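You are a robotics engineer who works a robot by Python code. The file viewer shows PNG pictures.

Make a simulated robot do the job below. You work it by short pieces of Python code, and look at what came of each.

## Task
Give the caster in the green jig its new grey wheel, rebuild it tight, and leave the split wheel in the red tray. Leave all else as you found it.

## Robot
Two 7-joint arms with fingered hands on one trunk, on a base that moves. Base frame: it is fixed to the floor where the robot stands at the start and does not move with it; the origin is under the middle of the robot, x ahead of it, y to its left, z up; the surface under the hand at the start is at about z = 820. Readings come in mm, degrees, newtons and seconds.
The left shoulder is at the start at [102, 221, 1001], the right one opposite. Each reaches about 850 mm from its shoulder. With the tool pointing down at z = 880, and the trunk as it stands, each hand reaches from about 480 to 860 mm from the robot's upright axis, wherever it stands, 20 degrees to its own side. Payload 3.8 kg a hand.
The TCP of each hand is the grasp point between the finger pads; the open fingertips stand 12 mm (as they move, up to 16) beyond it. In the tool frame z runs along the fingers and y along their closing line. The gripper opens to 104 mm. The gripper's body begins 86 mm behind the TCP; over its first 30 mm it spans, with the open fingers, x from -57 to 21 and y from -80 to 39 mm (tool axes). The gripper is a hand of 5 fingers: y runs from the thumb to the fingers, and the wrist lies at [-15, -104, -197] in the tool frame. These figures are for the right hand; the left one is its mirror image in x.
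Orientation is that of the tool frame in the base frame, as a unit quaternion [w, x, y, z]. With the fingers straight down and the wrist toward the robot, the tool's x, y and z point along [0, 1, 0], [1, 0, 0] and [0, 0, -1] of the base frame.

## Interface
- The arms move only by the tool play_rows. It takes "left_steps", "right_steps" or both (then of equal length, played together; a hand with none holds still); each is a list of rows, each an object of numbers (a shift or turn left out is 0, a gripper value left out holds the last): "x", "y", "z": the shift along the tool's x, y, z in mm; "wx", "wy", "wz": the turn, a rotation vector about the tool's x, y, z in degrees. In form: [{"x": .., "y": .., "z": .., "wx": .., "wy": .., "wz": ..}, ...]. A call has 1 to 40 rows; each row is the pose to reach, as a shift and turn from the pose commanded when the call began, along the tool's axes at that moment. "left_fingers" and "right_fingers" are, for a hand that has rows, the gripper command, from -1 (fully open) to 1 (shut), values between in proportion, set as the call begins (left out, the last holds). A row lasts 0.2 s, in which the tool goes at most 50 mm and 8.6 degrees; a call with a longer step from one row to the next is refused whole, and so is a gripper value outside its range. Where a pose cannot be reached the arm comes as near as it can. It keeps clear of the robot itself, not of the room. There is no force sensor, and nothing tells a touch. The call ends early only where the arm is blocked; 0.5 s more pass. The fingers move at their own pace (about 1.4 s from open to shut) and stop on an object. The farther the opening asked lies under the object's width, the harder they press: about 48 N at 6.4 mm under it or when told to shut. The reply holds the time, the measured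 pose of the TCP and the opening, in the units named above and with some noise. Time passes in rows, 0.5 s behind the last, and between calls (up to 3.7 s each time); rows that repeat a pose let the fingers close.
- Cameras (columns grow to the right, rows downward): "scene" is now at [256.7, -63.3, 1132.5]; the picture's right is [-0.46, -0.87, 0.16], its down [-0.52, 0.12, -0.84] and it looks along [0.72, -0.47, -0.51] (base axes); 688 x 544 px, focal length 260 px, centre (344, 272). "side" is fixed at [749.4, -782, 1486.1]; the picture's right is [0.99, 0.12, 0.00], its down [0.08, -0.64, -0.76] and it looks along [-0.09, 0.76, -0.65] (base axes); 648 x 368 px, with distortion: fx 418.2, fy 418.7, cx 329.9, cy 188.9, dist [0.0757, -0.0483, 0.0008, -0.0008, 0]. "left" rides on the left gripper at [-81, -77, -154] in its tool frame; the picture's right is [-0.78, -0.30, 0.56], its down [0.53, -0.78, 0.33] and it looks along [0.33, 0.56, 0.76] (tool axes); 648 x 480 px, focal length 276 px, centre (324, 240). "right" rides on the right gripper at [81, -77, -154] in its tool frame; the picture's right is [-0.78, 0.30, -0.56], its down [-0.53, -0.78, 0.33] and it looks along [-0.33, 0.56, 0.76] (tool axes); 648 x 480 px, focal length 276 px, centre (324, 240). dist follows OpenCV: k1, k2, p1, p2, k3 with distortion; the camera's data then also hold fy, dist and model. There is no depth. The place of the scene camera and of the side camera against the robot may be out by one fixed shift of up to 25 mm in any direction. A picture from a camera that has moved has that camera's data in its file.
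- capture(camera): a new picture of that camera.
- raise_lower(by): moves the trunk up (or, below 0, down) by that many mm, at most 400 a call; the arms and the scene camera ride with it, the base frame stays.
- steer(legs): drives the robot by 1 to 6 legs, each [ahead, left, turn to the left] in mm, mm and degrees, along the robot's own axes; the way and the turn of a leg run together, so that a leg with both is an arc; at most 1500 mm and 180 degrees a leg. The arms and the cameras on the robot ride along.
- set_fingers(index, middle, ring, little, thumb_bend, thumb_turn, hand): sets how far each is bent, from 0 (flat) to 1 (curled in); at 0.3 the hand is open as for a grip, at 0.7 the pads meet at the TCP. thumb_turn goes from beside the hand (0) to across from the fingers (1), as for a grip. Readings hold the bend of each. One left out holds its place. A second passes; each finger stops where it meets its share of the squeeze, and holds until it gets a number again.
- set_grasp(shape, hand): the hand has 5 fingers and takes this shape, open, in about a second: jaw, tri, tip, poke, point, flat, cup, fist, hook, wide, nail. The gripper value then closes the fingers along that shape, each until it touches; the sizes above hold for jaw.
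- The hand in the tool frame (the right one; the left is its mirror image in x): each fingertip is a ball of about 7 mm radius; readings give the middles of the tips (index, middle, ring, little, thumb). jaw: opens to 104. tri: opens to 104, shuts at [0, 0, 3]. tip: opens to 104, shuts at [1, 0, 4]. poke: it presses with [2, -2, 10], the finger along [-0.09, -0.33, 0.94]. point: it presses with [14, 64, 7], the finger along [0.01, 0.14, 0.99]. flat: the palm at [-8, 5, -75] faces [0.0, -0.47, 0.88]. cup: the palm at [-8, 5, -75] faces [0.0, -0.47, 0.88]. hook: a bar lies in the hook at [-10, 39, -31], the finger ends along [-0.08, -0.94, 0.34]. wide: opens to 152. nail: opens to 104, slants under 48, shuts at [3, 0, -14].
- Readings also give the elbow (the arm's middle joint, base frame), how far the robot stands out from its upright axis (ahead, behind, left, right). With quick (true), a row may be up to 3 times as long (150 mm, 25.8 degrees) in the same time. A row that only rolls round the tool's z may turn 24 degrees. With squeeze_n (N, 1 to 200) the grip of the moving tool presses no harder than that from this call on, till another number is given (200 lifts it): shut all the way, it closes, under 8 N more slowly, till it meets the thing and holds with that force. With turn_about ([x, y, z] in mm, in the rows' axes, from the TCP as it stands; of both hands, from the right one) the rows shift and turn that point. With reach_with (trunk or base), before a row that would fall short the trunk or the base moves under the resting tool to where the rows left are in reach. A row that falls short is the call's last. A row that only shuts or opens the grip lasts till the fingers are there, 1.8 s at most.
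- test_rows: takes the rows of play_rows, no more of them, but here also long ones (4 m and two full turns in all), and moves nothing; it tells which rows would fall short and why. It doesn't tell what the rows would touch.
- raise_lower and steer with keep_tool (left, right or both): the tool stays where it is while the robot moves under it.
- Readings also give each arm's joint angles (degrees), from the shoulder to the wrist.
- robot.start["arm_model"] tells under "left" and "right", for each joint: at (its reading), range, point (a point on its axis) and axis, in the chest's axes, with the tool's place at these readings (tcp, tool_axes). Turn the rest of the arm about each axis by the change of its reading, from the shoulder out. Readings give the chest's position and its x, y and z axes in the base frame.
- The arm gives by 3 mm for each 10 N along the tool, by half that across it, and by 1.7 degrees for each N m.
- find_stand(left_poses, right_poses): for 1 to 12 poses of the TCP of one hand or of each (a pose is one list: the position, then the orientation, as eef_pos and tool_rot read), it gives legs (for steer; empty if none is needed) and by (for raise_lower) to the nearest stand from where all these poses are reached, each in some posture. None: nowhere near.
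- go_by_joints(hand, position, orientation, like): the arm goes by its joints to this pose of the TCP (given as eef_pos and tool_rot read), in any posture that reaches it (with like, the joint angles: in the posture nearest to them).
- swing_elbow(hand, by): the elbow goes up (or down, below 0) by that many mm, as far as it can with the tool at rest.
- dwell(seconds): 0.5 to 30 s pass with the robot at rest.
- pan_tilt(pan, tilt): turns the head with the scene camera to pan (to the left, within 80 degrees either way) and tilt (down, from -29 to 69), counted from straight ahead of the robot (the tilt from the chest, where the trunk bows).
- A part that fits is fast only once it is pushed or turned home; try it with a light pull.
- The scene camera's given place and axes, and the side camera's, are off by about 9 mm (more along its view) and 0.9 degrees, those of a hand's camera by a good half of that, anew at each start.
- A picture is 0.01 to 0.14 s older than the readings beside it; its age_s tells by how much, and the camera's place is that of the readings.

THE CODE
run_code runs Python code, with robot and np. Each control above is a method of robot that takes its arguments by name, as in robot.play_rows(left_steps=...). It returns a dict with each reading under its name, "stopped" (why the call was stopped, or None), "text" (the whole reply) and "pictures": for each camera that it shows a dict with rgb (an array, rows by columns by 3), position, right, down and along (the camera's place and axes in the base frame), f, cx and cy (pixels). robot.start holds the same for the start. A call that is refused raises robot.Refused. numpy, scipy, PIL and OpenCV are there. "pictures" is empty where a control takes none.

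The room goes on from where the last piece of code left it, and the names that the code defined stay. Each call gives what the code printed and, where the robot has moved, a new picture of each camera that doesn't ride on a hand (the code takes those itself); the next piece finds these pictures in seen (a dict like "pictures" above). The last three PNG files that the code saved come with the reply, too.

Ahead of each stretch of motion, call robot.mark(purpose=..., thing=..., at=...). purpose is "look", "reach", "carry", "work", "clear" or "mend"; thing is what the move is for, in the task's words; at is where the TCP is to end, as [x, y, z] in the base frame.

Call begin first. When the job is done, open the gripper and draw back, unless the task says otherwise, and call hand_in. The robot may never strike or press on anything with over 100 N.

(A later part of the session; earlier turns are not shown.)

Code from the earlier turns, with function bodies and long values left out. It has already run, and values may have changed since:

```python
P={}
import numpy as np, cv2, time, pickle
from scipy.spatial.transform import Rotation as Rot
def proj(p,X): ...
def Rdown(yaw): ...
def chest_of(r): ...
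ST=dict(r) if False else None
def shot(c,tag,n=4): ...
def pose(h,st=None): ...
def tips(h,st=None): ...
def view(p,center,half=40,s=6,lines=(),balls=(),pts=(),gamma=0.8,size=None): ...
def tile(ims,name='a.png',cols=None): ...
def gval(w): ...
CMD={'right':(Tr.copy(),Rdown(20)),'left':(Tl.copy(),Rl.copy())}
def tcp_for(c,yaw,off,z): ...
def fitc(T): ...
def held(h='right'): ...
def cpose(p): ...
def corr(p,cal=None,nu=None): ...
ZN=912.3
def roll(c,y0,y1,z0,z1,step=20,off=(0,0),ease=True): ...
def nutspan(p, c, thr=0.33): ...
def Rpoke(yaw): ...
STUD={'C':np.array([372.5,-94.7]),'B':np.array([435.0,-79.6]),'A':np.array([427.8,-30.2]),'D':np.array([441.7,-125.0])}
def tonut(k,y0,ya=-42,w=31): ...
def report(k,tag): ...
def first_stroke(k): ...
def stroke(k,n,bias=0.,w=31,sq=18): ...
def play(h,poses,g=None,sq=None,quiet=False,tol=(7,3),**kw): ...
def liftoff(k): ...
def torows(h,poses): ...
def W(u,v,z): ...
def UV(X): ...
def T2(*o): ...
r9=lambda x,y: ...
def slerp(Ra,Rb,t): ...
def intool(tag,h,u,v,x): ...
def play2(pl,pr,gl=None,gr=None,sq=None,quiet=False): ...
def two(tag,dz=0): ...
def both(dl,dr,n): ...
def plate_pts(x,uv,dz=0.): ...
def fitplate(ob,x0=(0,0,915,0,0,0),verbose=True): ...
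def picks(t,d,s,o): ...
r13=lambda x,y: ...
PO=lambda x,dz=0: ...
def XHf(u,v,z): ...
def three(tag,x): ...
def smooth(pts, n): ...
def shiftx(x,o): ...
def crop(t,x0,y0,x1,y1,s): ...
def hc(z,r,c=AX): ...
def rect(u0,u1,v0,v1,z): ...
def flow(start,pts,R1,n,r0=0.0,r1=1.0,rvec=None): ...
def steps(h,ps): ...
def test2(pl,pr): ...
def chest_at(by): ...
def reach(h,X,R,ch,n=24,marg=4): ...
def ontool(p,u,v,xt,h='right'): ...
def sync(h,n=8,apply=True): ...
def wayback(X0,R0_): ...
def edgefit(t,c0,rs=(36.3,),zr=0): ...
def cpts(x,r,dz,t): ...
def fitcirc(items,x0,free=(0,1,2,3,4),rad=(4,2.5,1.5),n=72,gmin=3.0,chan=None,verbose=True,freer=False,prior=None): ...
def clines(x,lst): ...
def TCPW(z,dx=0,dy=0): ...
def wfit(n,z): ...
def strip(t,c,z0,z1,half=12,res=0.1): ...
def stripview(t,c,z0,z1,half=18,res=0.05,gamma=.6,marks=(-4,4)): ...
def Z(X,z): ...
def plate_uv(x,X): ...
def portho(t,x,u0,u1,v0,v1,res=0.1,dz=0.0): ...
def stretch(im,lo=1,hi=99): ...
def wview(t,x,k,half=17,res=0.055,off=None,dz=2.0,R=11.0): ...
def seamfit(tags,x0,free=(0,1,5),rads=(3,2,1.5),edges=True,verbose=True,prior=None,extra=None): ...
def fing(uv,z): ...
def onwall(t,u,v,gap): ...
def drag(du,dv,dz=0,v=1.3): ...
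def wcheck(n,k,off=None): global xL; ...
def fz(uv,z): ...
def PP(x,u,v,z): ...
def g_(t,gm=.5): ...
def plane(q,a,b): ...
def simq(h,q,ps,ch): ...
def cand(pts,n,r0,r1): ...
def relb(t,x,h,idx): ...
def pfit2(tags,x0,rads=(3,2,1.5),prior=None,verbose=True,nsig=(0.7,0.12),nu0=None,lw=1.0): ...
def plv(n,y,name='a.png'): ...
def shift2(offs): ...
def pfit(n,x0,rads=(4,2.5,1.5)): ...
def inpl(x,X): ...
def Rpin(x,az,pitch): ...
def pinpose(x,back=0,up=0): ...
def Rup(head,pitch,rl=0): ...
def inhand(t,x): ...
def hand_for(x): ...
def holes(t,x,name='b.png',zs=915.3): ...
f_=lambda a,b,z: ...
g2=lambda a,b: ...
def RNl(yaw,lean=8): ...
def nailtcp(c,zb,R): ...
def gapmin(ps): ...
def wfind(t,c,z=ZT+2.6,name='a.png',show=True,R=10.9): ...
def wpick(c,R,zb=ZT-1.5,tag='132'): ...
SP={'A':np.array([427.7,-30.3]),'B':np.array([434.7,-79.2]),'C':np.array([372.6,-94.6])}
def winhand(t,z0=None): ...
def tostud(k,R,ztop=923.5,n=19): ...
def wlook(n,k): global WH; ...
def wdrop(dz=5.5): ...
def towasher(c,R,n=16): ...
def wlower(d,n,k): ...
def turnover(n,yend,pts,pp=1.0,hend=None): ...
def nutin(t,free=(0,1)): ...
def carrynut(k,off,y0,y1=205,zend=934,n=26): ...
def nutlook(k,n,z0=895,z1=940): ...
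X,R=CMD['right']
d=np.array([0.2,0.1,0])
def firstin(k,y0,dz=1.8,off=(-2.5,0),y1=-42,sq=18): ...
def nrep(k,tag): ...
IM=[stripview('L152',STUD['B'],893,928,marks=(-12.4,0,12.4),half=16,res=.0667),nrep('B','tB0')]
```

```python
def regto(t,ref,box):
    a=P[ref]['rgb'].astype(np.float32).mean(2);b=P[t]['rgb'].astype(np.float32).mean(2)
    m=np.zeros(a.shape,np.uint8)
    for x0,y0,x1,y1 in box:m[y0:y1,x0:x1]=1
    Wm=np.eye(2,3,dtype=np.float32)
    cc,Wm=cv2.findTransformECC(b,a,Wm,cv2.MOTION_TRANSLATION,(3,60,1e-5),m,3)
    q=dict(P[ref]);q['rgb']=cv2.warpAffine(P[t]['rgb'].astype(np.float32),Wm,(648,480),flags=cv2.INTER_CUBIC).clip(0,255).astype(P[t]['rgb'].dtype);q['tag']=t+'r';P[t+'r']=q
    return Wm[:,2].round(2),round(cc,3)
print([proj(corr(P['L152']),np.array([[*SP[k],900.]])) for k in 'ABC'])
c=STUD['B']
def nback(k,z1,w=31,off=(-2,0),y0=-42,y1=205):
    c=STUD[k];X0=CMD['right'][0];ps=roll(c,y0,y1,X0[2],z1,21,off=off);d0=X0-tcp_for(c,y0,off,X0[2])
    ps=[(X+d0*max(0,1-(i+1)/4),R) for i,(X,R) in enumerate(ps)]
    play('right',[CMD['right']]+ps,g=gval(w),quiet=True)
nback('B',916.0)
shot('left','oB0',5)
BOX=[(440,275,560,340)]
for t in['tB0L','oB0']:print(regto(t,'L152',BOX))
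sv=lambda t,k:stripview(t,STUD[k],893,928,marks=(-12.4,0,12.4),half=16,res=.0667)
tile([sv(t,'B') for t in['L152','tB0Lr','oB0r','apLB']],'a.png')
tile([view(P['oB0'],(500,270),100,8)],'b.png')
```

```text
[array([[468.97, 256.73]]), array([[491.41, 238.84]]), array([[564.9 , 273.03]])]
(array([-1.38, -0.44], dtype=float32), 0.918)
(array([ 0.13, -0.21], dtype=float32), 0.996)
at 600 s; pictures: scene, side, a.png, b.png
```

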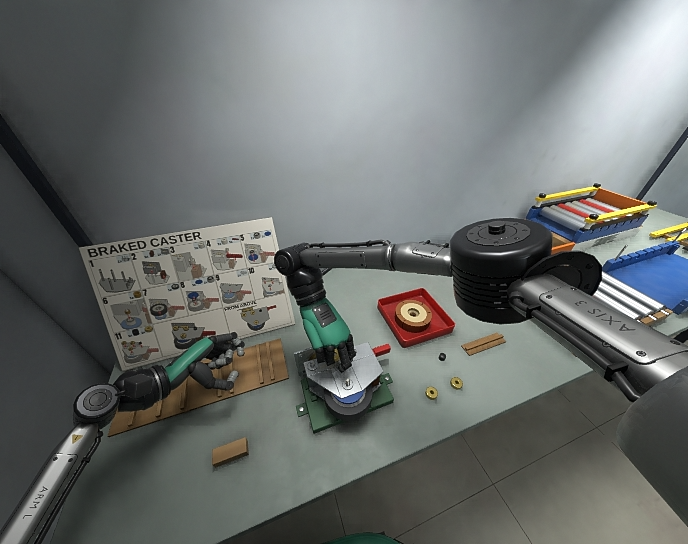

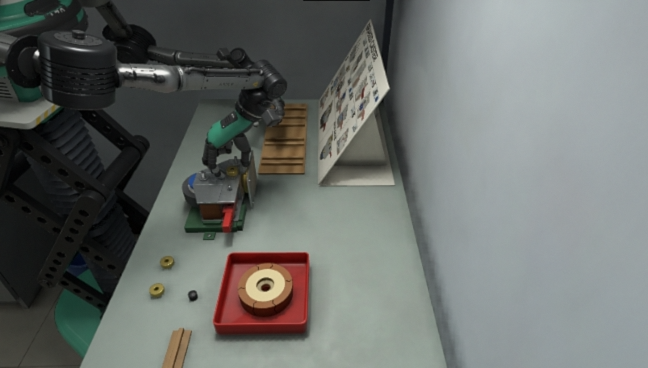

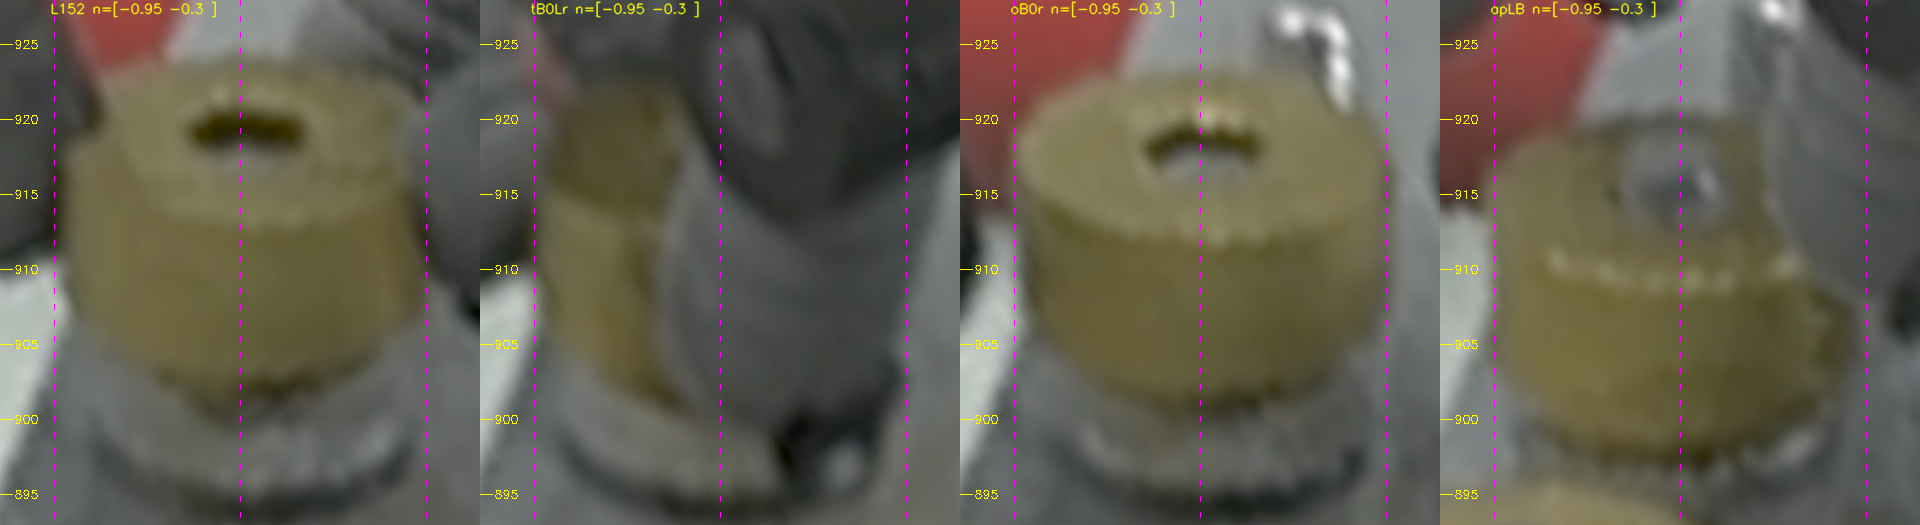

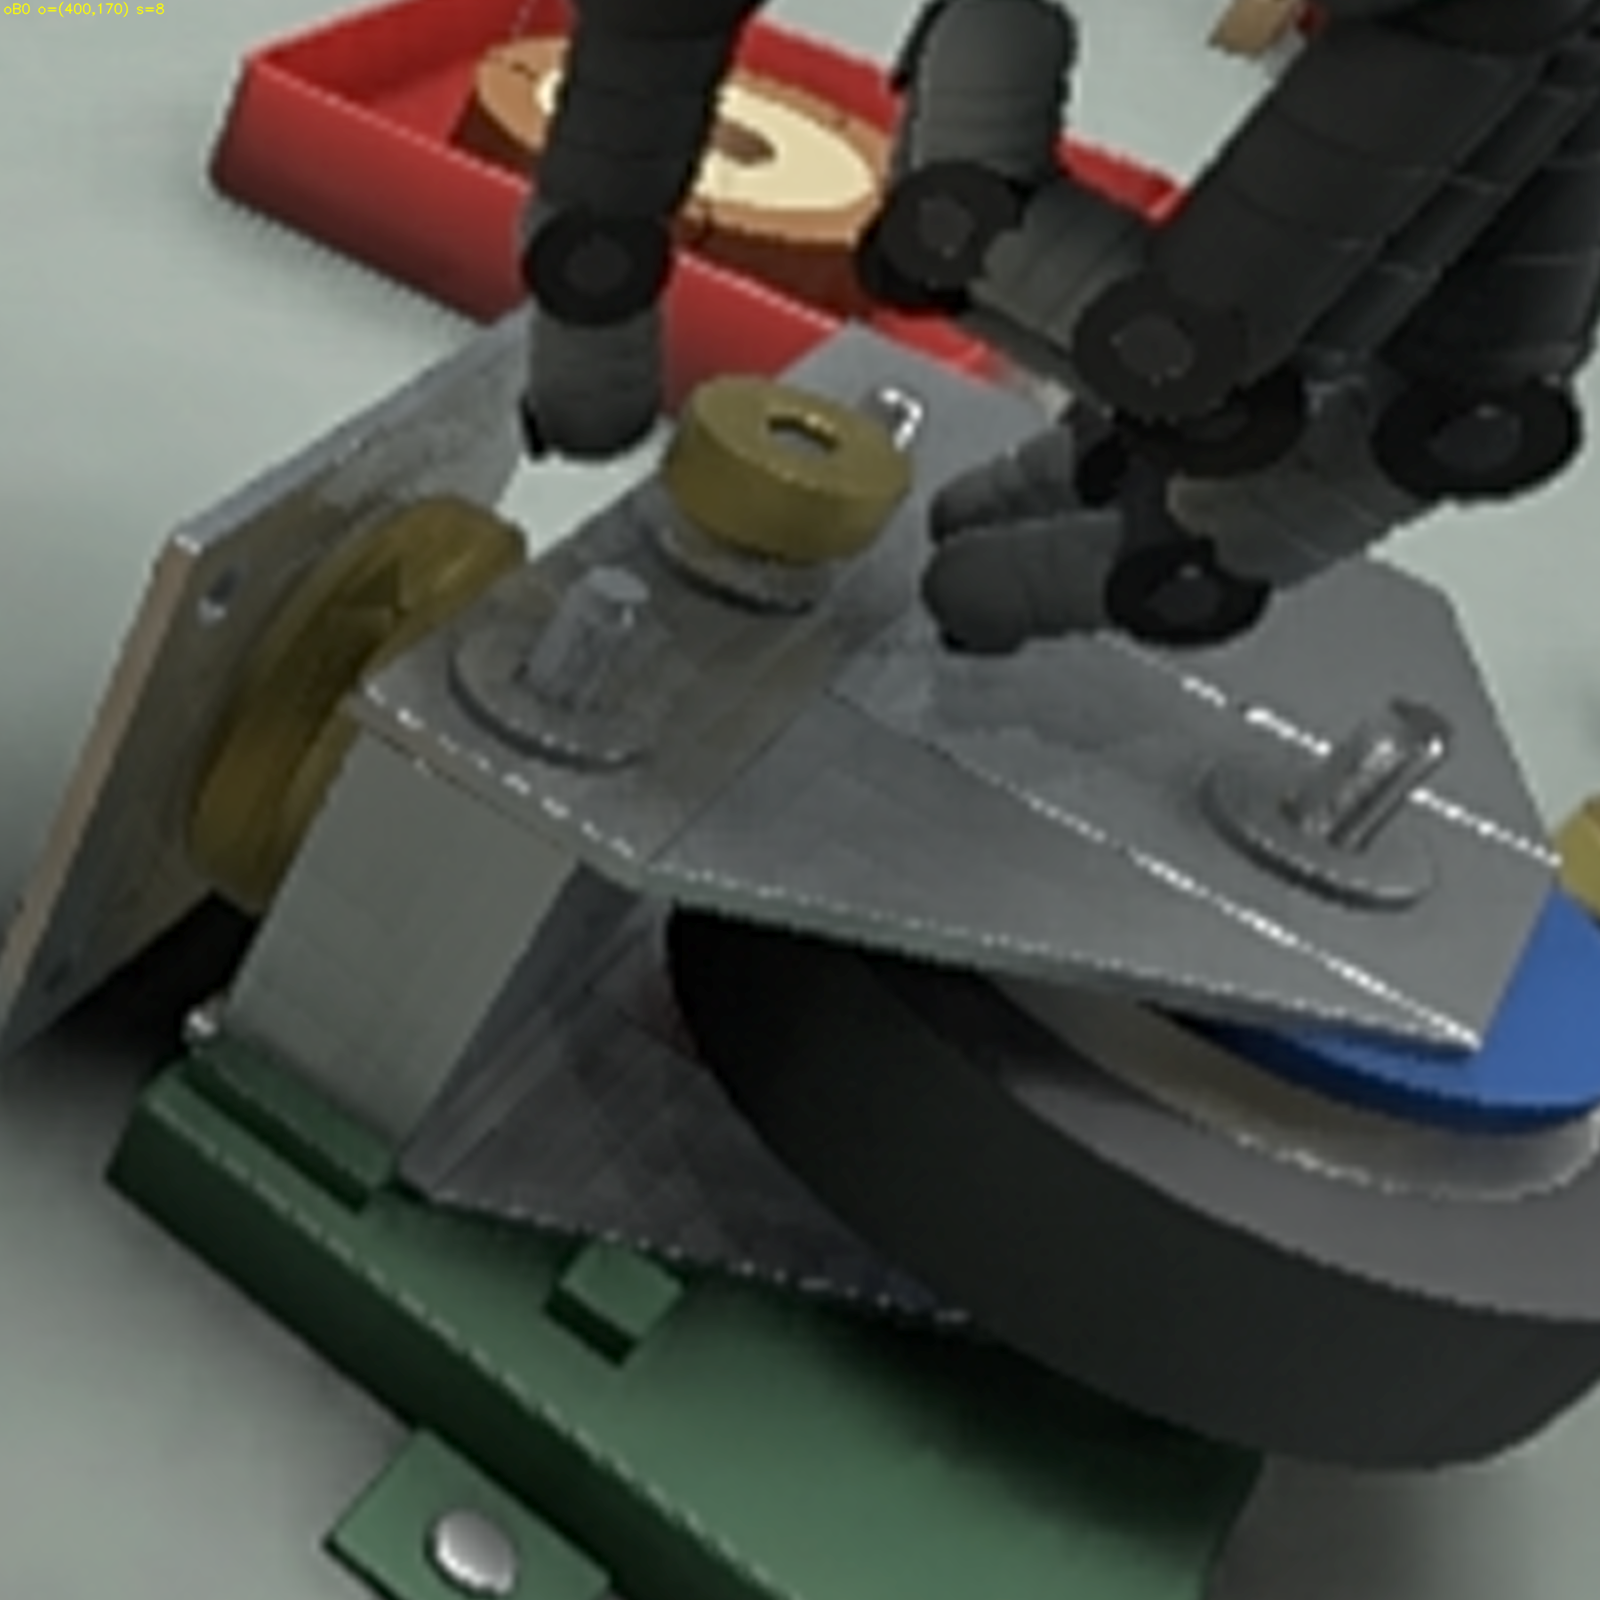

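```python
def nturn(k,dz=1.1,sq=18,off=(-2,0),y0=205,y1=-42,step=20,slow=False):
    c=STUD[k];z=CMD['right'][0][2]
    play('right',[CMD['right']]+roll(c,y0,y1,z,z-dz,step,off=off),g=1,sq=sq,quiet=True)
IM=['oB0r']
for n,z in((1,915.0),(2,914.1)):
    nturn('B');nrep('B','tB%d'%n);nback('B',z);shot('left','oB%d'%n,5);print(regto('oB%d'%n,'L152',BOX));IM.append('oB%dr'%n)
print(regto('apLB','L152',[(440,275,480,340)]))
tile([sv(t,'B') for t in IM+['apLBr']],'a.png')
```

```text
tB1 t 604.0 cmdz 914.9 err [0.14 0.97 0.64] circ [434.93 -79.27] r 17.1 tool [-3.34  0.32] tipz [913.1 911.9 913.1] thumbx -1.5 q [  64.   28.  -88.  107.   31. -105.  118.]
(array([ 0.36, -0.25], dtype=float32), 0.997)
tB2 t 612.3 cmdz 913.9 err [ 0.32 -0.01 -0.36] circ [435.   -80.25] r 16.6 tool [-2.92  0.34] tipz [911.3 909.9 911.7] thumbx -0.2 q [  65.   29.  -89.  107.   32. -104.  119.]
(array([ 0.49, -0.42], dtype=float32), 0.993)
(array([3.67, 1.63], dtype=float32), 0.975)
at 617 s; pictures: scene, side, a.png
```

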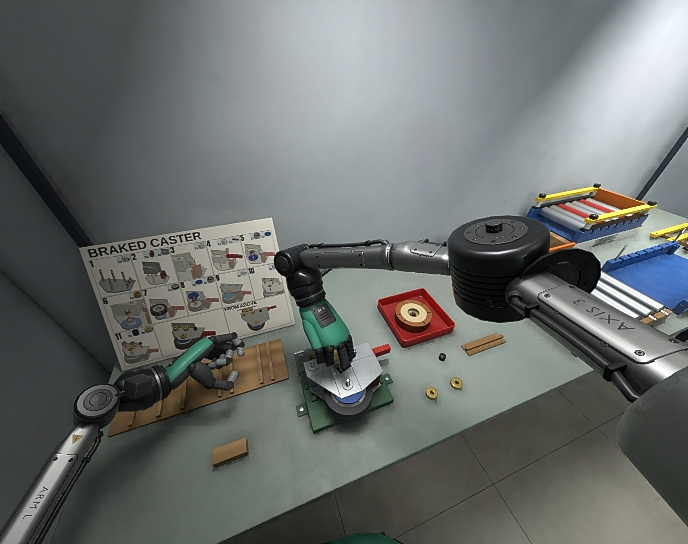

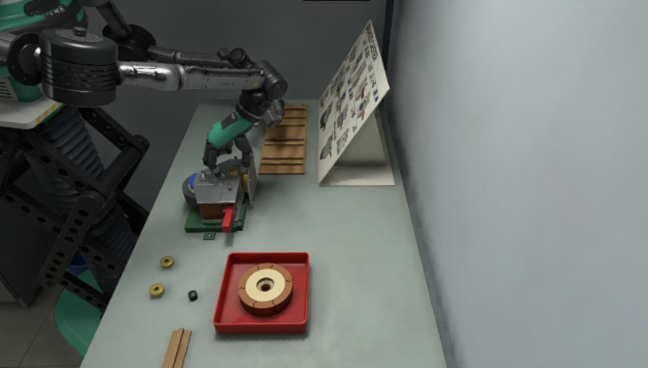

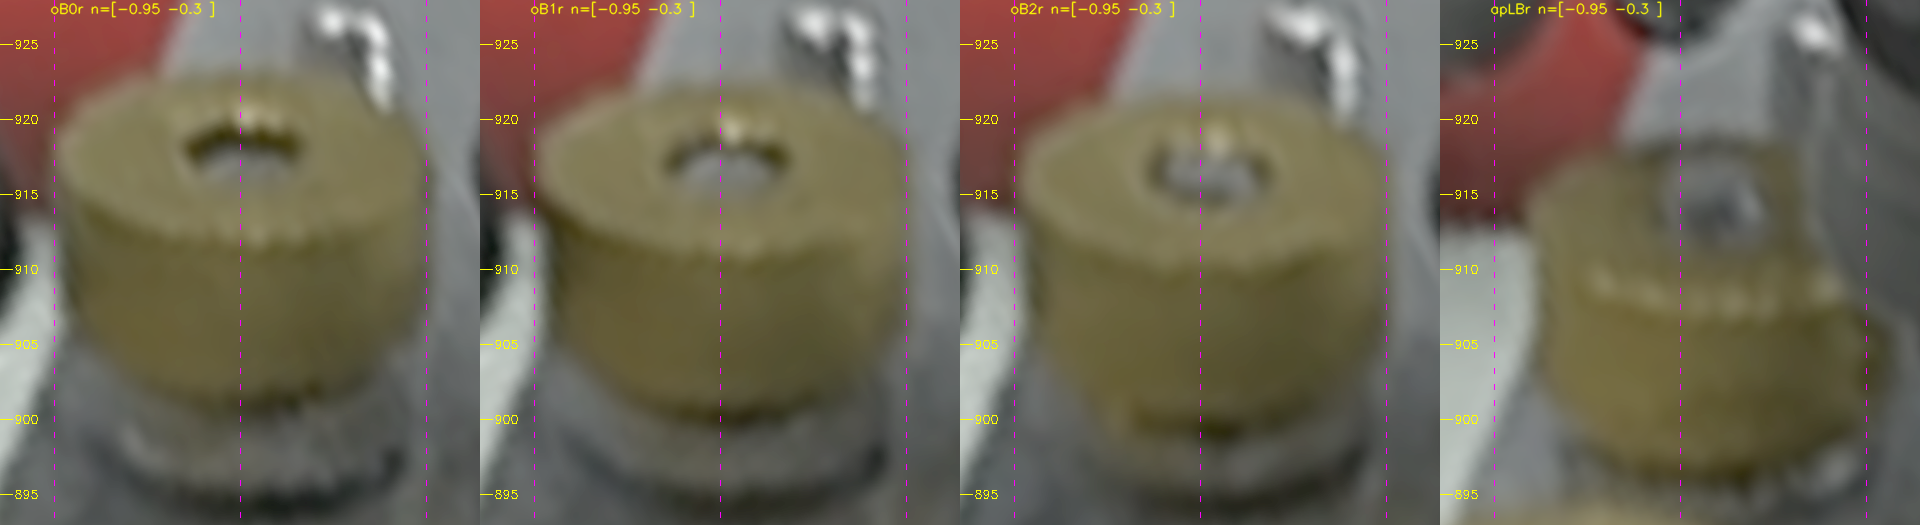

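```python
IM=['oB2r']
for n,z in((3,913.3),(4,912.6)):
    nturn('B',dz=0.95);nrep('B','tB%d'%n);nback('B',z);shot('left','oB%d'%n,5);print(regto('oB%d'%n,'L152',BOX));IM.append('oB%dr'%n)
tile([sv(t,'B') for t in IM+['apLBr']],'a.png')
```

```text
tB3 t 620.7 cmdz 913.1 err [ 0.69 -0.04  0.03] circ [436.78 -77.26] r 16.6 tool [ 0.16 -0.74] tipz [911.7 910.2 912.1] thumbx 1.4 q [  66.   29.  -91.  107.   32. -103.  120.]
(array([ 0.28, -0.94], dtype=float32), 0.993)
tB4 t 629.1 cmdz 912.3 err [ 0.82  1.24 -0.52] circ [434.99 -78.92] r 16.2 tool [-2.58 -0.12] tipz [908.8 908.8 909.3] thumbx 0.7 q [  67.   28.  -93.  106.   33. -103.  121.]
(array([ 1.67, -1.55], dtype=float32), 0.991)
at 633 s; pictures: scene, side, a.png
```

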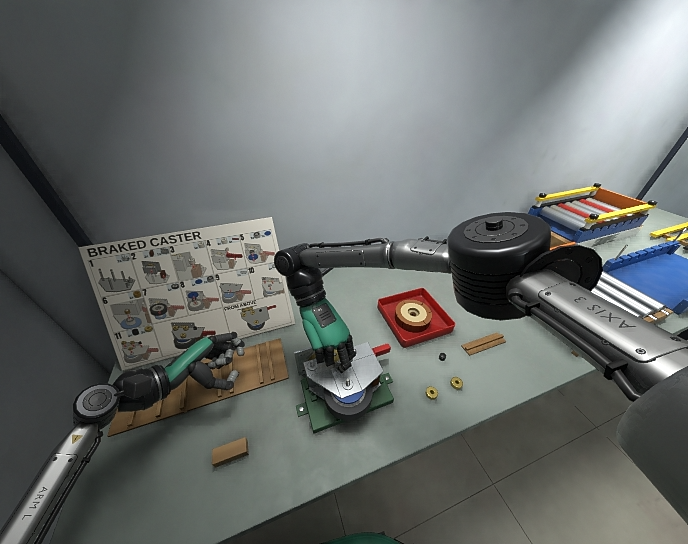

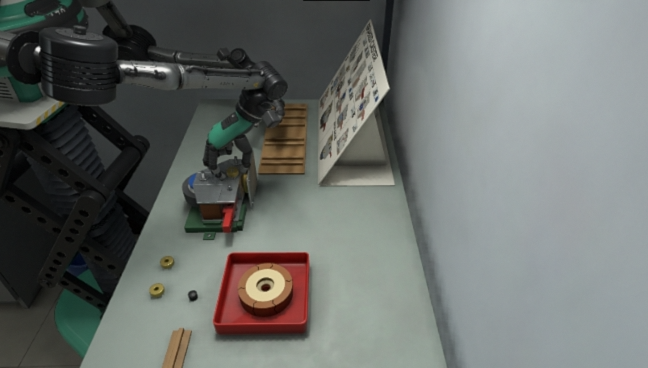

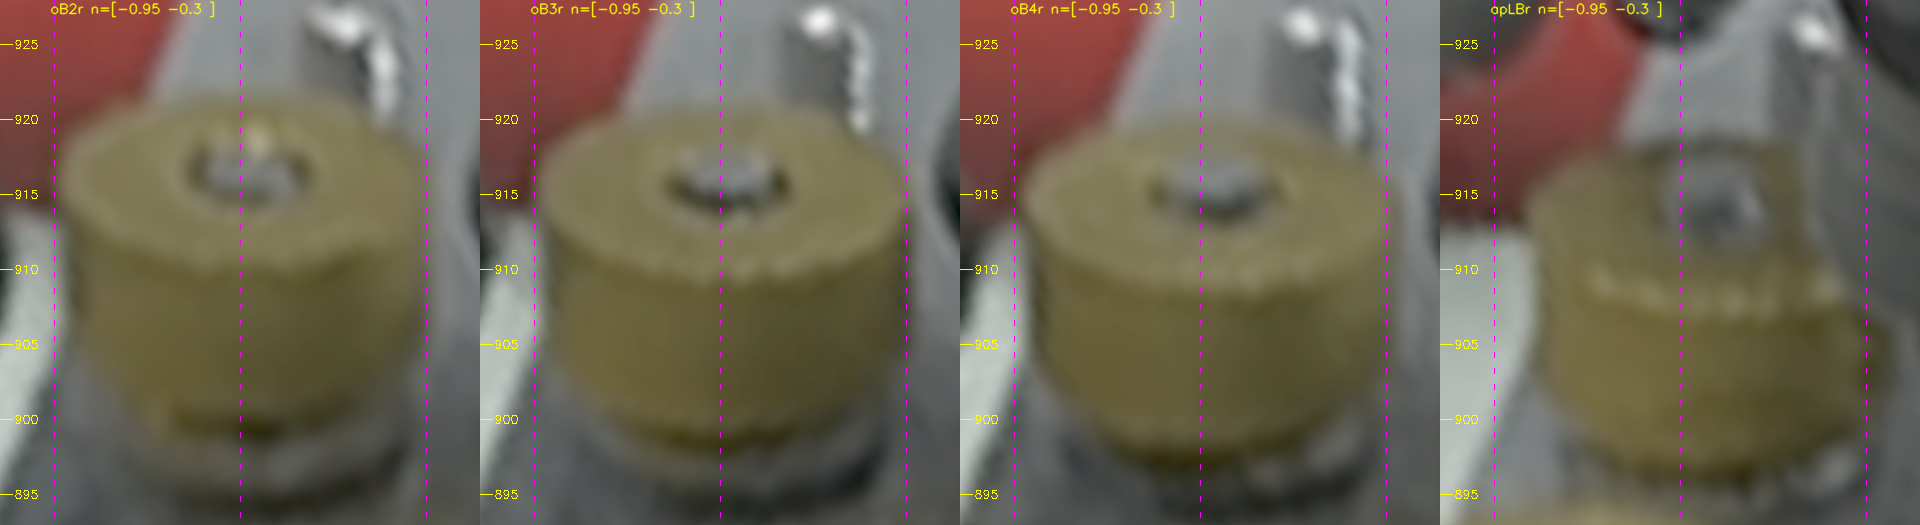

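```python
def lag():
    X,R=pose('right');return np.degrees(Rot.from_matrix(R@CMD['right'][1].T).as_rotvec()).round(2)
nturn('B',dz=0.7,sq=28);print(lag(),np.array(ST['right_fingertips'])[[0,1,4]],ST['right_gripper_width']);nrep('B','tB5')
for t in['tB1R','tB2R','tB3R','tB4R','tB5R']:
    s=P[t]['st'];R=pose('right',s)[1];print(t,np.degrees(Rot.from_matrix(R@Rdown(-42).T).as_rotvec()).round(2),np.array(s['right_fingertips'])[[0,1,4]].tolist())
print(regto('tB5L','L152',BOX),regto('tB4L','L152',BOX))
tile([view(P['tB4R'],[*STUD['B'],912],40,12,gamma=.6),view(P['tB5R'],[*STUD['B'],912],40,12,gamma=.6)],'b.png')
tile([sv(t,'B') for t in ['tB4Lr','tB5Lr','apLBr']],'a.png')
```

```text
[ 0.5  -0.28 -0.35] [[ 11.1   6.3   2.1]
 [-10.   12.7   4.6]
 [ -4.2 -12.2   2.5]] 9.0
tB5 t 637.5 cmdz 911.9 err [-1.72  1.21 -0.9 ] circ [435.02 -78.25] r 13.9 tool [-1.89  1.46] tipz [908.4 905.7 907.9] thumbx -4.2 q [  67.   29.  -92.  107.   33. -103.  121.]
tB1R [ 0.34 -0.48 -0.1 ] [[8.6, 12.6, 3.6], [-9.5, 16.3, 4.6], [-1.5, -16.7, 3.4]]
tB2R [ 0.61 -0.23 -0.2 ] [[10.0, 10.7, 2.8], [-9.1, 15.7, 3.9], [-0.2, -16.0, 2.4]]
tB3R [ 0.5  -0.28 -0.2 ] [[8.2, 13.8, 2.9], [-7.7, 13.9, 4.3], [1.4, -17.3, 2.6]]
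tB4R [ 0.14 -0.31 -0.35] [[8.3, 11.9, 2.9], [-9.8, 14.4, 2.8], [0.7, -16.0, 2.3]]
tB5R [ 0.5  -0.28 -0.35] [[11.1, 6.3, 2.1], [-10.0, 12.7, 4.6], [-4.2, -12.2, 2.5]]
(array([ 0.71, -1.15], dtype=float32), 0.897) (array([-1.39, -1.1 ], dtype=float32), 0.902)
at 638 s; pictures: scene, side, b.png, a.png
```

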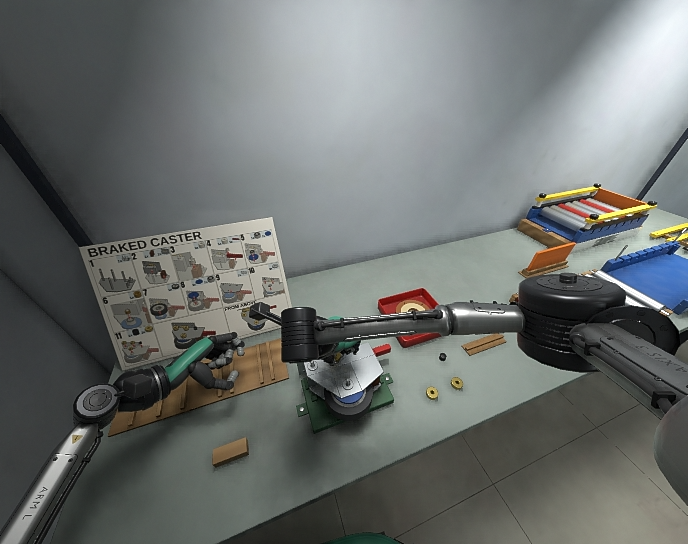

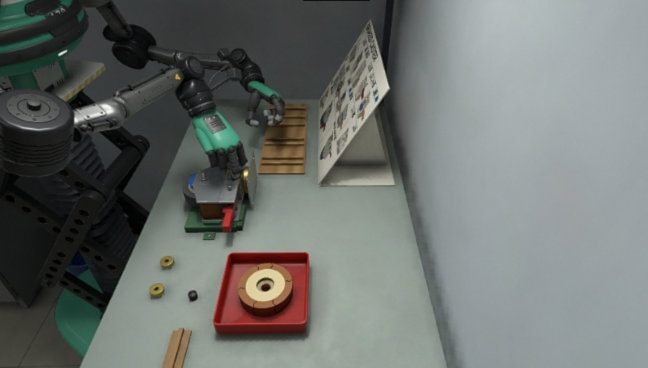

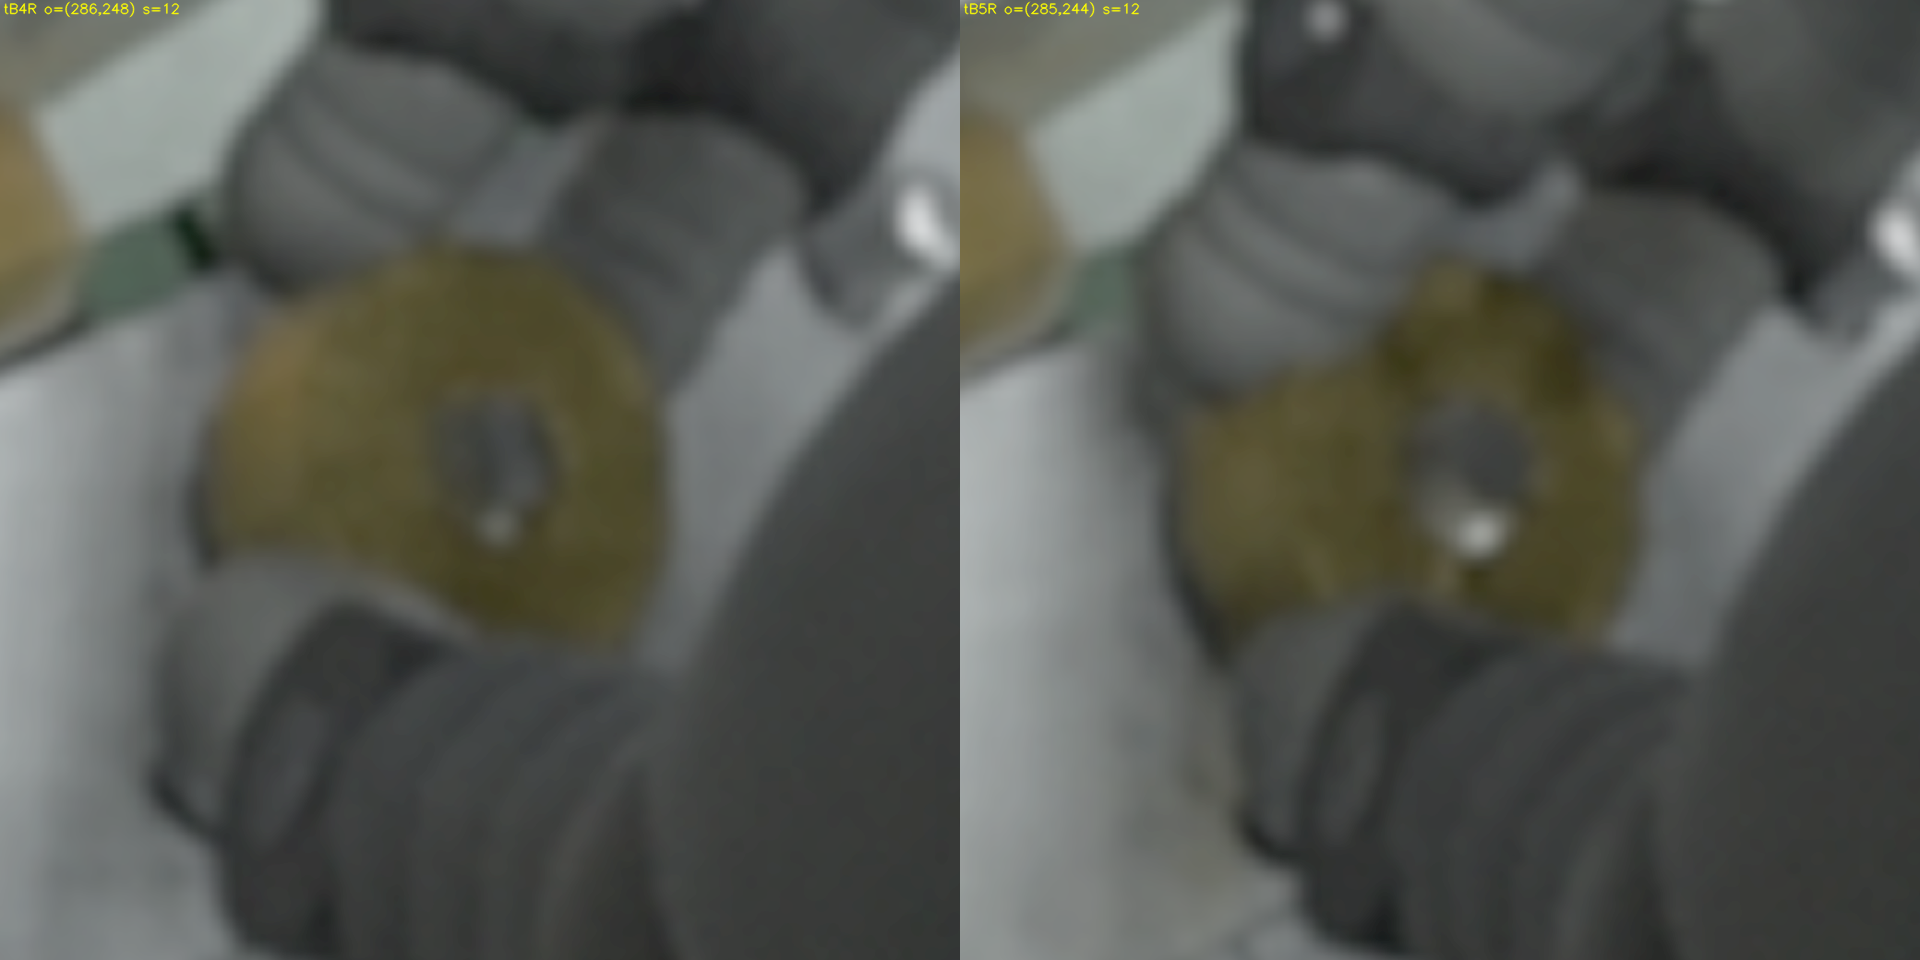

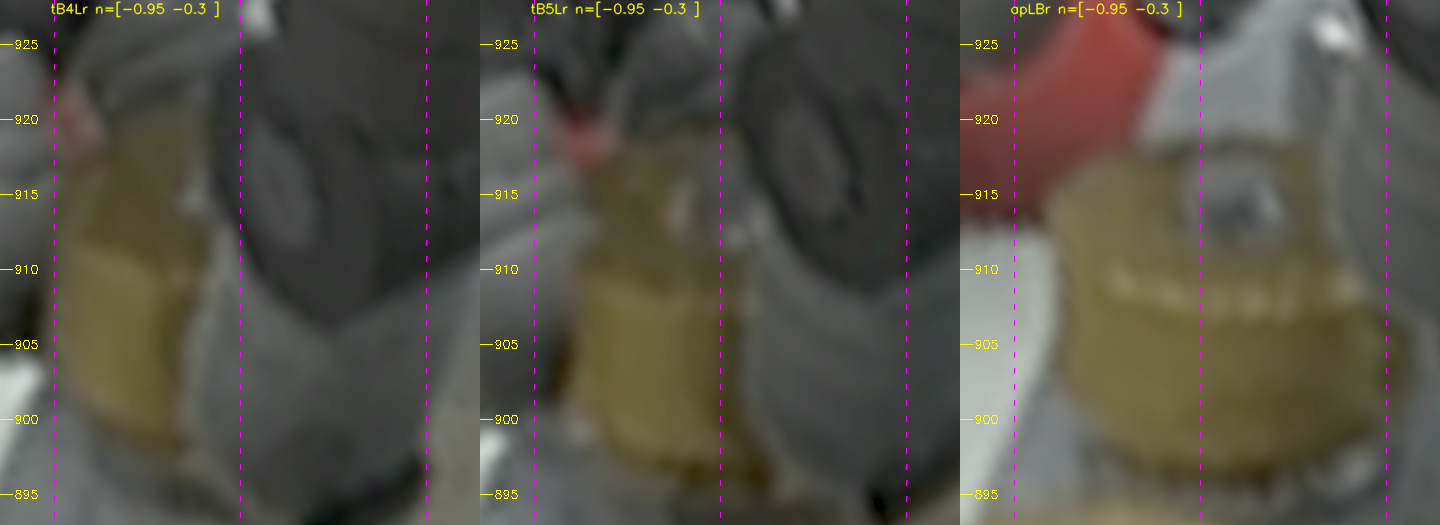

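```python
for t in['A0R','B0R','A3R','B3R']:
    s=P[t]['st'];R=pose('right',s)[1];print(t,np.degrees(Rot.from_matrix(R@Rdown(208).T).as_rotvec()).round(2),np.array(s['right_fingertips'])[[0,1,4]].tolist())
nback('B',912.6);shot('left','oB5',8);print(regto('oB5','L152',BOX))
shot('right','oB5R',6)
tile([sv(t,'B') for t in ['oB3r','oB4r','oB5r','apLBr']],'a.png')
tile([view(P['oB5'],[*STUD['B'],908],24,20,gamma=.7),view(P['apLB'],[*STUD['B'],908],24,20,gamma=.7)],'b.png')
```

```text
A0R [ 0.16  0.71 -0.01] [[8.7, 11.9, 4.2], [-7.5, 11.4, 3.8], [0.1, -12.9, 2.3]]
B0R [0.39 0.43 0.31] [[8.9, 13.6, 4.0], [-9.5, 11.9, 3.4], [-2.3, -16.3, 3.6]]
A3R [0.28 0.24 0.15] [[9.0, 14.0, 4.1], [-8.6, 13.3, 3.2], [-1.9, -17.5, 2.9]]
B3R [ 0.37  0.18 -0.01] [[9.6, 14.4, 3.5], [-10.7, 14.6, 2.9], [0.4, -16.0, 2.7]]
(array([ 2.64, -0.52], dtype=float32), 0.989)
at 642 s; pictures: scene, side, a.png, b.png
```

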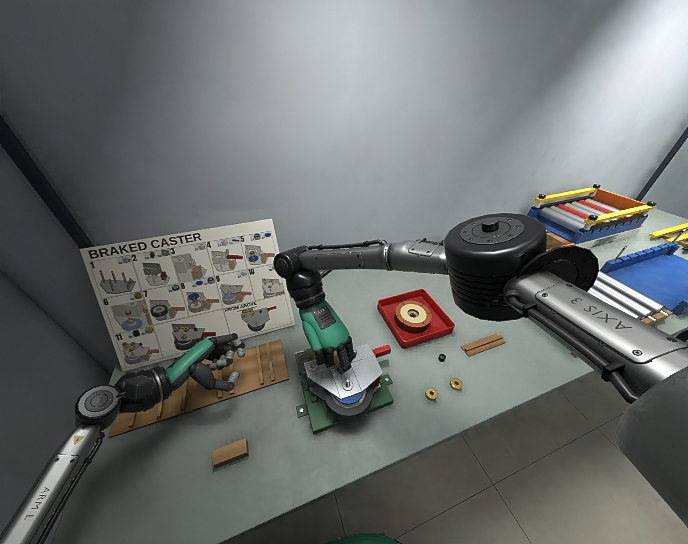

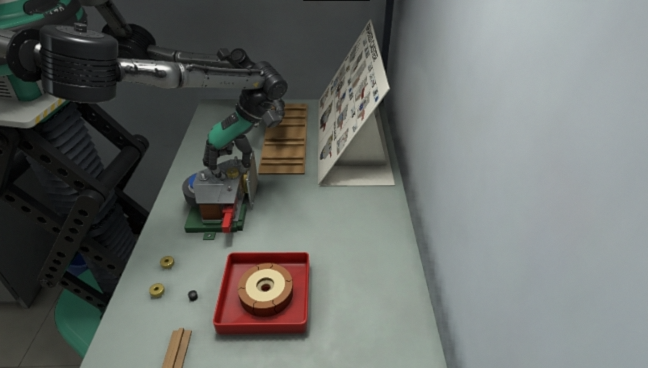

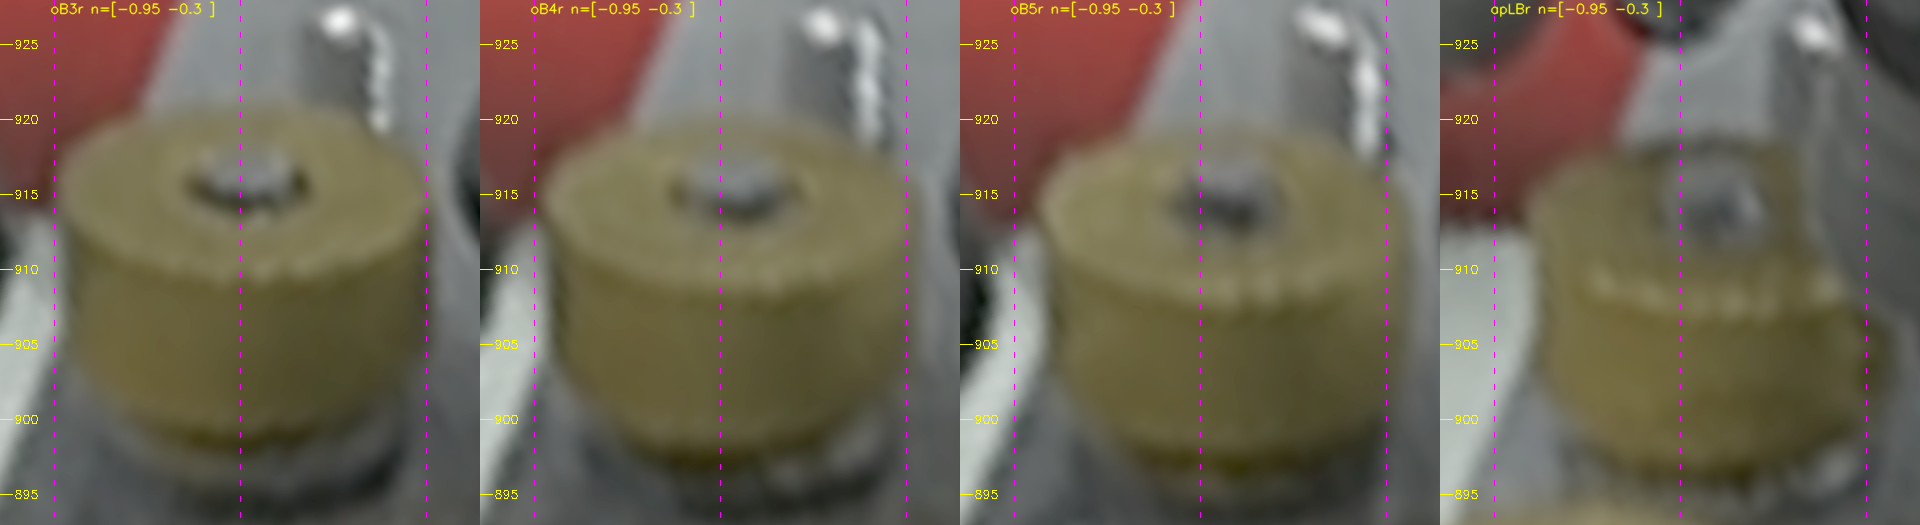

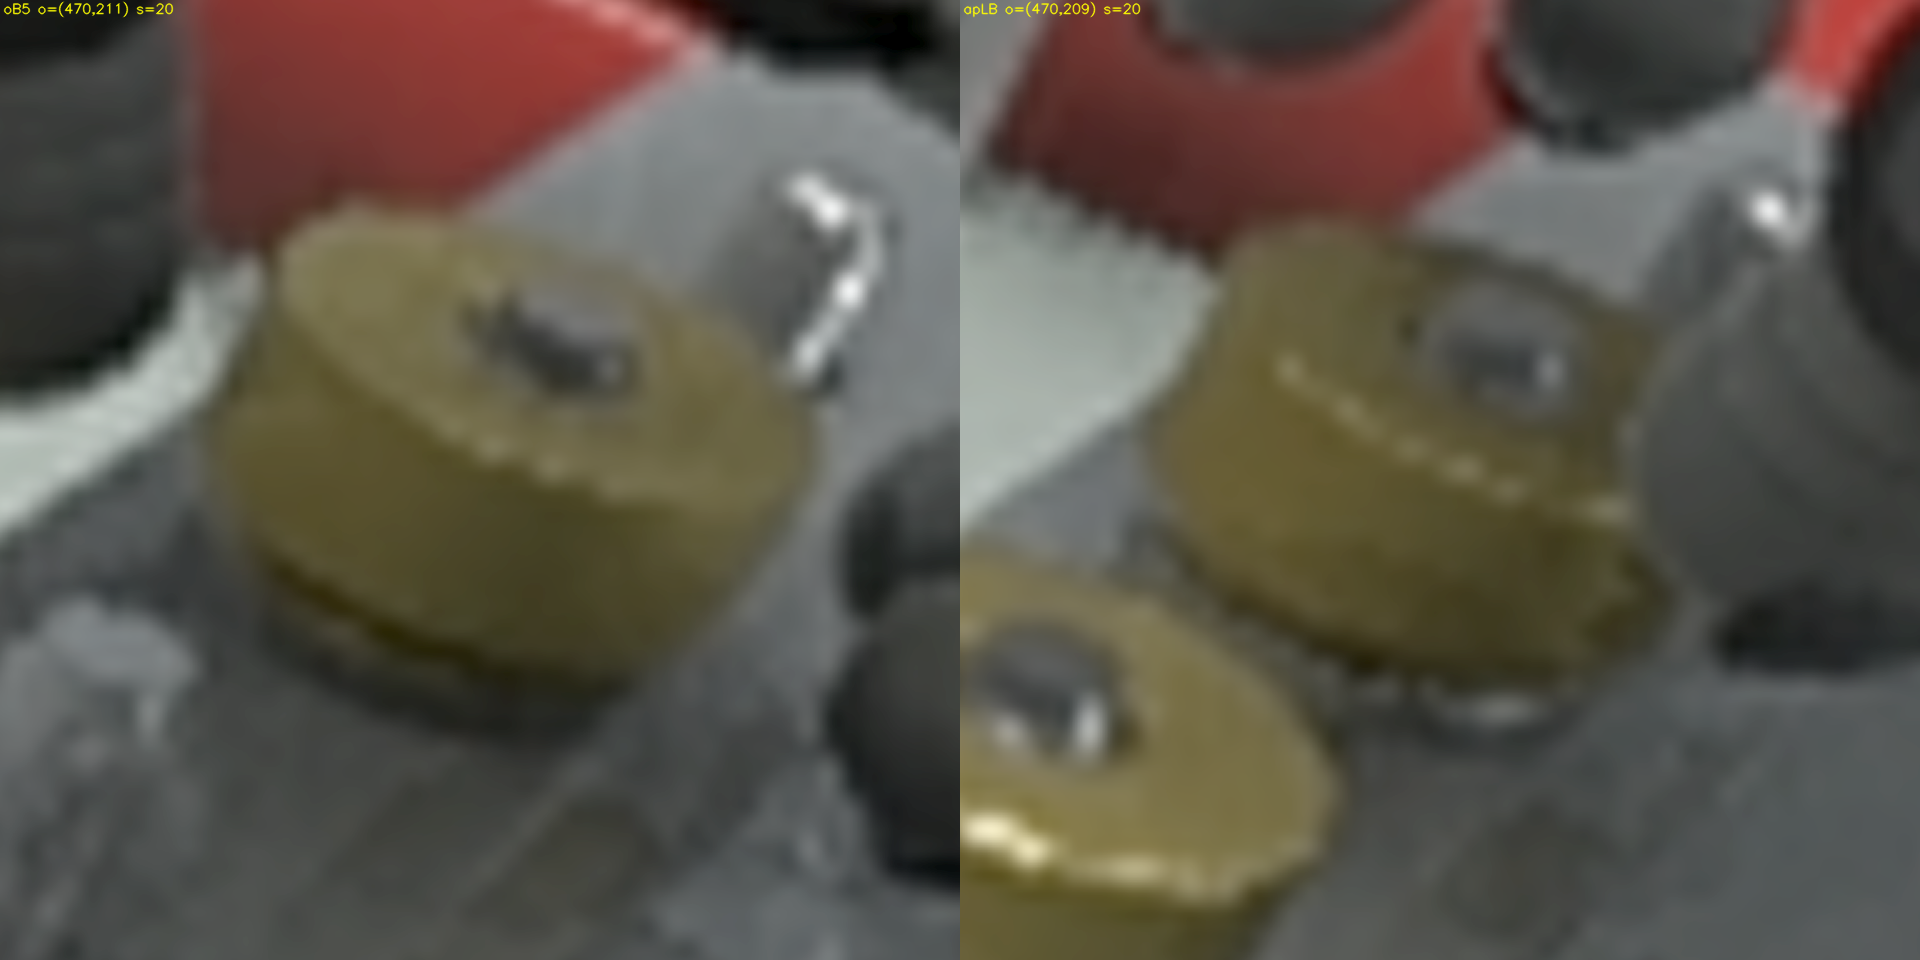

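```python
for t in['L152','oB0','oB1','oB2','oB3','oB4','oB5']:
    s=P[t]['st'];print(t,chest_of(s)[0],pose('left',s)[0],np.round(P[t]['position'],1),np.round(P[t]['along'],4),proj(corr(P[t]),np.array([[*SP['A'],900.]])),s['left_joint angles'])
print({k:v for k,v in ST.items() if 'base' in k or 'robot' in k or 'stand' in k});print(ST.keys())
```

```text
L152 [ -19.2    0.1 1277.7] [455.7 112.7 904.3] [ 356.   192.7 1045.7] [ 0.63 -0.48 -0.61] [[468.97 256.73]] [-1.0, 23.1, -5.8, 100.0, -102.0, 49.4, 167.1]
oB0 [ -20.4   -0.5 1274.3] [457.2 112.4 903.8] [ 357.6  191.9 1046.6] [ 0.64 -0.48 -0.61] [[470.52 258.04]] [-1.0, 23.2, -5.9, 100.1, -102.1, 49.4, 167.2]
oB1 [ -20.6   -0.3 1275.8] [457.3 112.4 903.6] [ 357.8  191.9 1046.5] [ 0.64 -0.48 -0.61] [[470.69 258.03]] [-1.0, 23.2, -5.9, 100.1, -102.0, 49.4, 167.2]
oB2 [ -20.5   -0.5 1275.9] [457.4 112.2 903.8] [ 357.9  191.7 1046.6] [ 0.64 -0.48 -0.61] [[470.63 258.25]] [-1.0, 23.2, -5.9, 100.1, -102.0, 49.4, 167.2]
oB3 [ -20.1    0.7 1276.1] [457.6 112.5 903.8] [ 358.   192.  1046.7] [ 0.64 -0.47 -0.61] [[471.08 258.13]] [-1.0, 23.2, -5.9, 100.1, -102.0, 49.4, 167.2]
oB4 [ -19.1    1.  1274.9] [457.7 111.1 905.2] [ 357.   193.1 1047.4] [ 0.64 -0.48 -0.6 ] [[468.67 260.3 ]] [-1.0, 23.1, -5.8, 100.0, -101.5, 49.4, 166.9]
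oB5 [ -20.     0.3 1279.7] [456.6 111.3 905.2] [ 356.4  193.8 1046.4] [ 0.63 -0.48 -0.6 ] [[468.01 259.11]] [-1.0, 22.9, -5.9, 99.3, -101.2, 49.3, 166.3]
{'robot x, y, heading': [0.6, -3.9, 0.2], 'stands out': [586.0, 332.0, 398.0, 320.0]}
dict_keys(['stopped', 'text', 'time', 'left_eef_pos', 'left_tool_rot', 'left_gripper_width', 'left_shape', 'left_bend', 'left_fingertips', 'left_joint angles', 'left_elbow', 'right_eef_pos', 'right_tool_rot', 'right_gripper_width', 'right_shape', 'right_bend', 'right_fingertips', 'right_joint angles', 'right_elbow', "right joints allow a turn about the tool's z of", 'trunk travel left (down, up)', 'robot x, y, heading', 'stands out', 'chest position', 'chest axes', 'head pan, tilt'])
at 642 s; pictures: none, as the robot has not moved
```

```python
def tighten(k,y0=205,y1=75,sq=34,dz=0.4,off=(-2,0),step=13,first=True):
    c=STUD[k];z=CMD['right'][0][2]
    play('right',([CMD['right']] if first else [])+roll(c,y0,y1,z,z-dz,step,off=off),g=1,sq=sq,quiet=True)
    print('lag',lag(),'err',pose('right')[0]-CMD['right'][0],np.array(ST['right_fingertips'])[[0,1,4]].tolist(),ST['right_gripper_width'])
tighten('B')
shot('left','tB6L',6);shot('right','tB6R',6);print(regto('tB6L','L152',BOX),cpose(P['tB6R']))
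tile([sv(t,'B') for t in ['oB4r','oB5r','tB6Lr','apLBr']],'a.png')
tile([view(P['tB6R'],[*STUD['B'],912],40,12,gamma=.6),view(P['tB6L'],[*STUD['B'],908],40,12,gamma=.6)],'b.png')
```

```text
lag [0.47 0.05 0.75] err [-1.97  0.08 -1.2 ] [[7.7, 8.0, 2.2], [-8.6, 15.7, 3.7], [-10.5, -15.0, 1.2]] 12.5
(array([6.08, 0.16], dtype=float32), 0.95) (array([431.36, -77.58, 910.27]), array([[-0.97,  0.25, -0.  ],
       [ 0.25,  0.97,  0.01],
       [ 0.  ,  0.01, -1.  ]]))
at 646 s; pictures: scene, side, a.png, b.png
```

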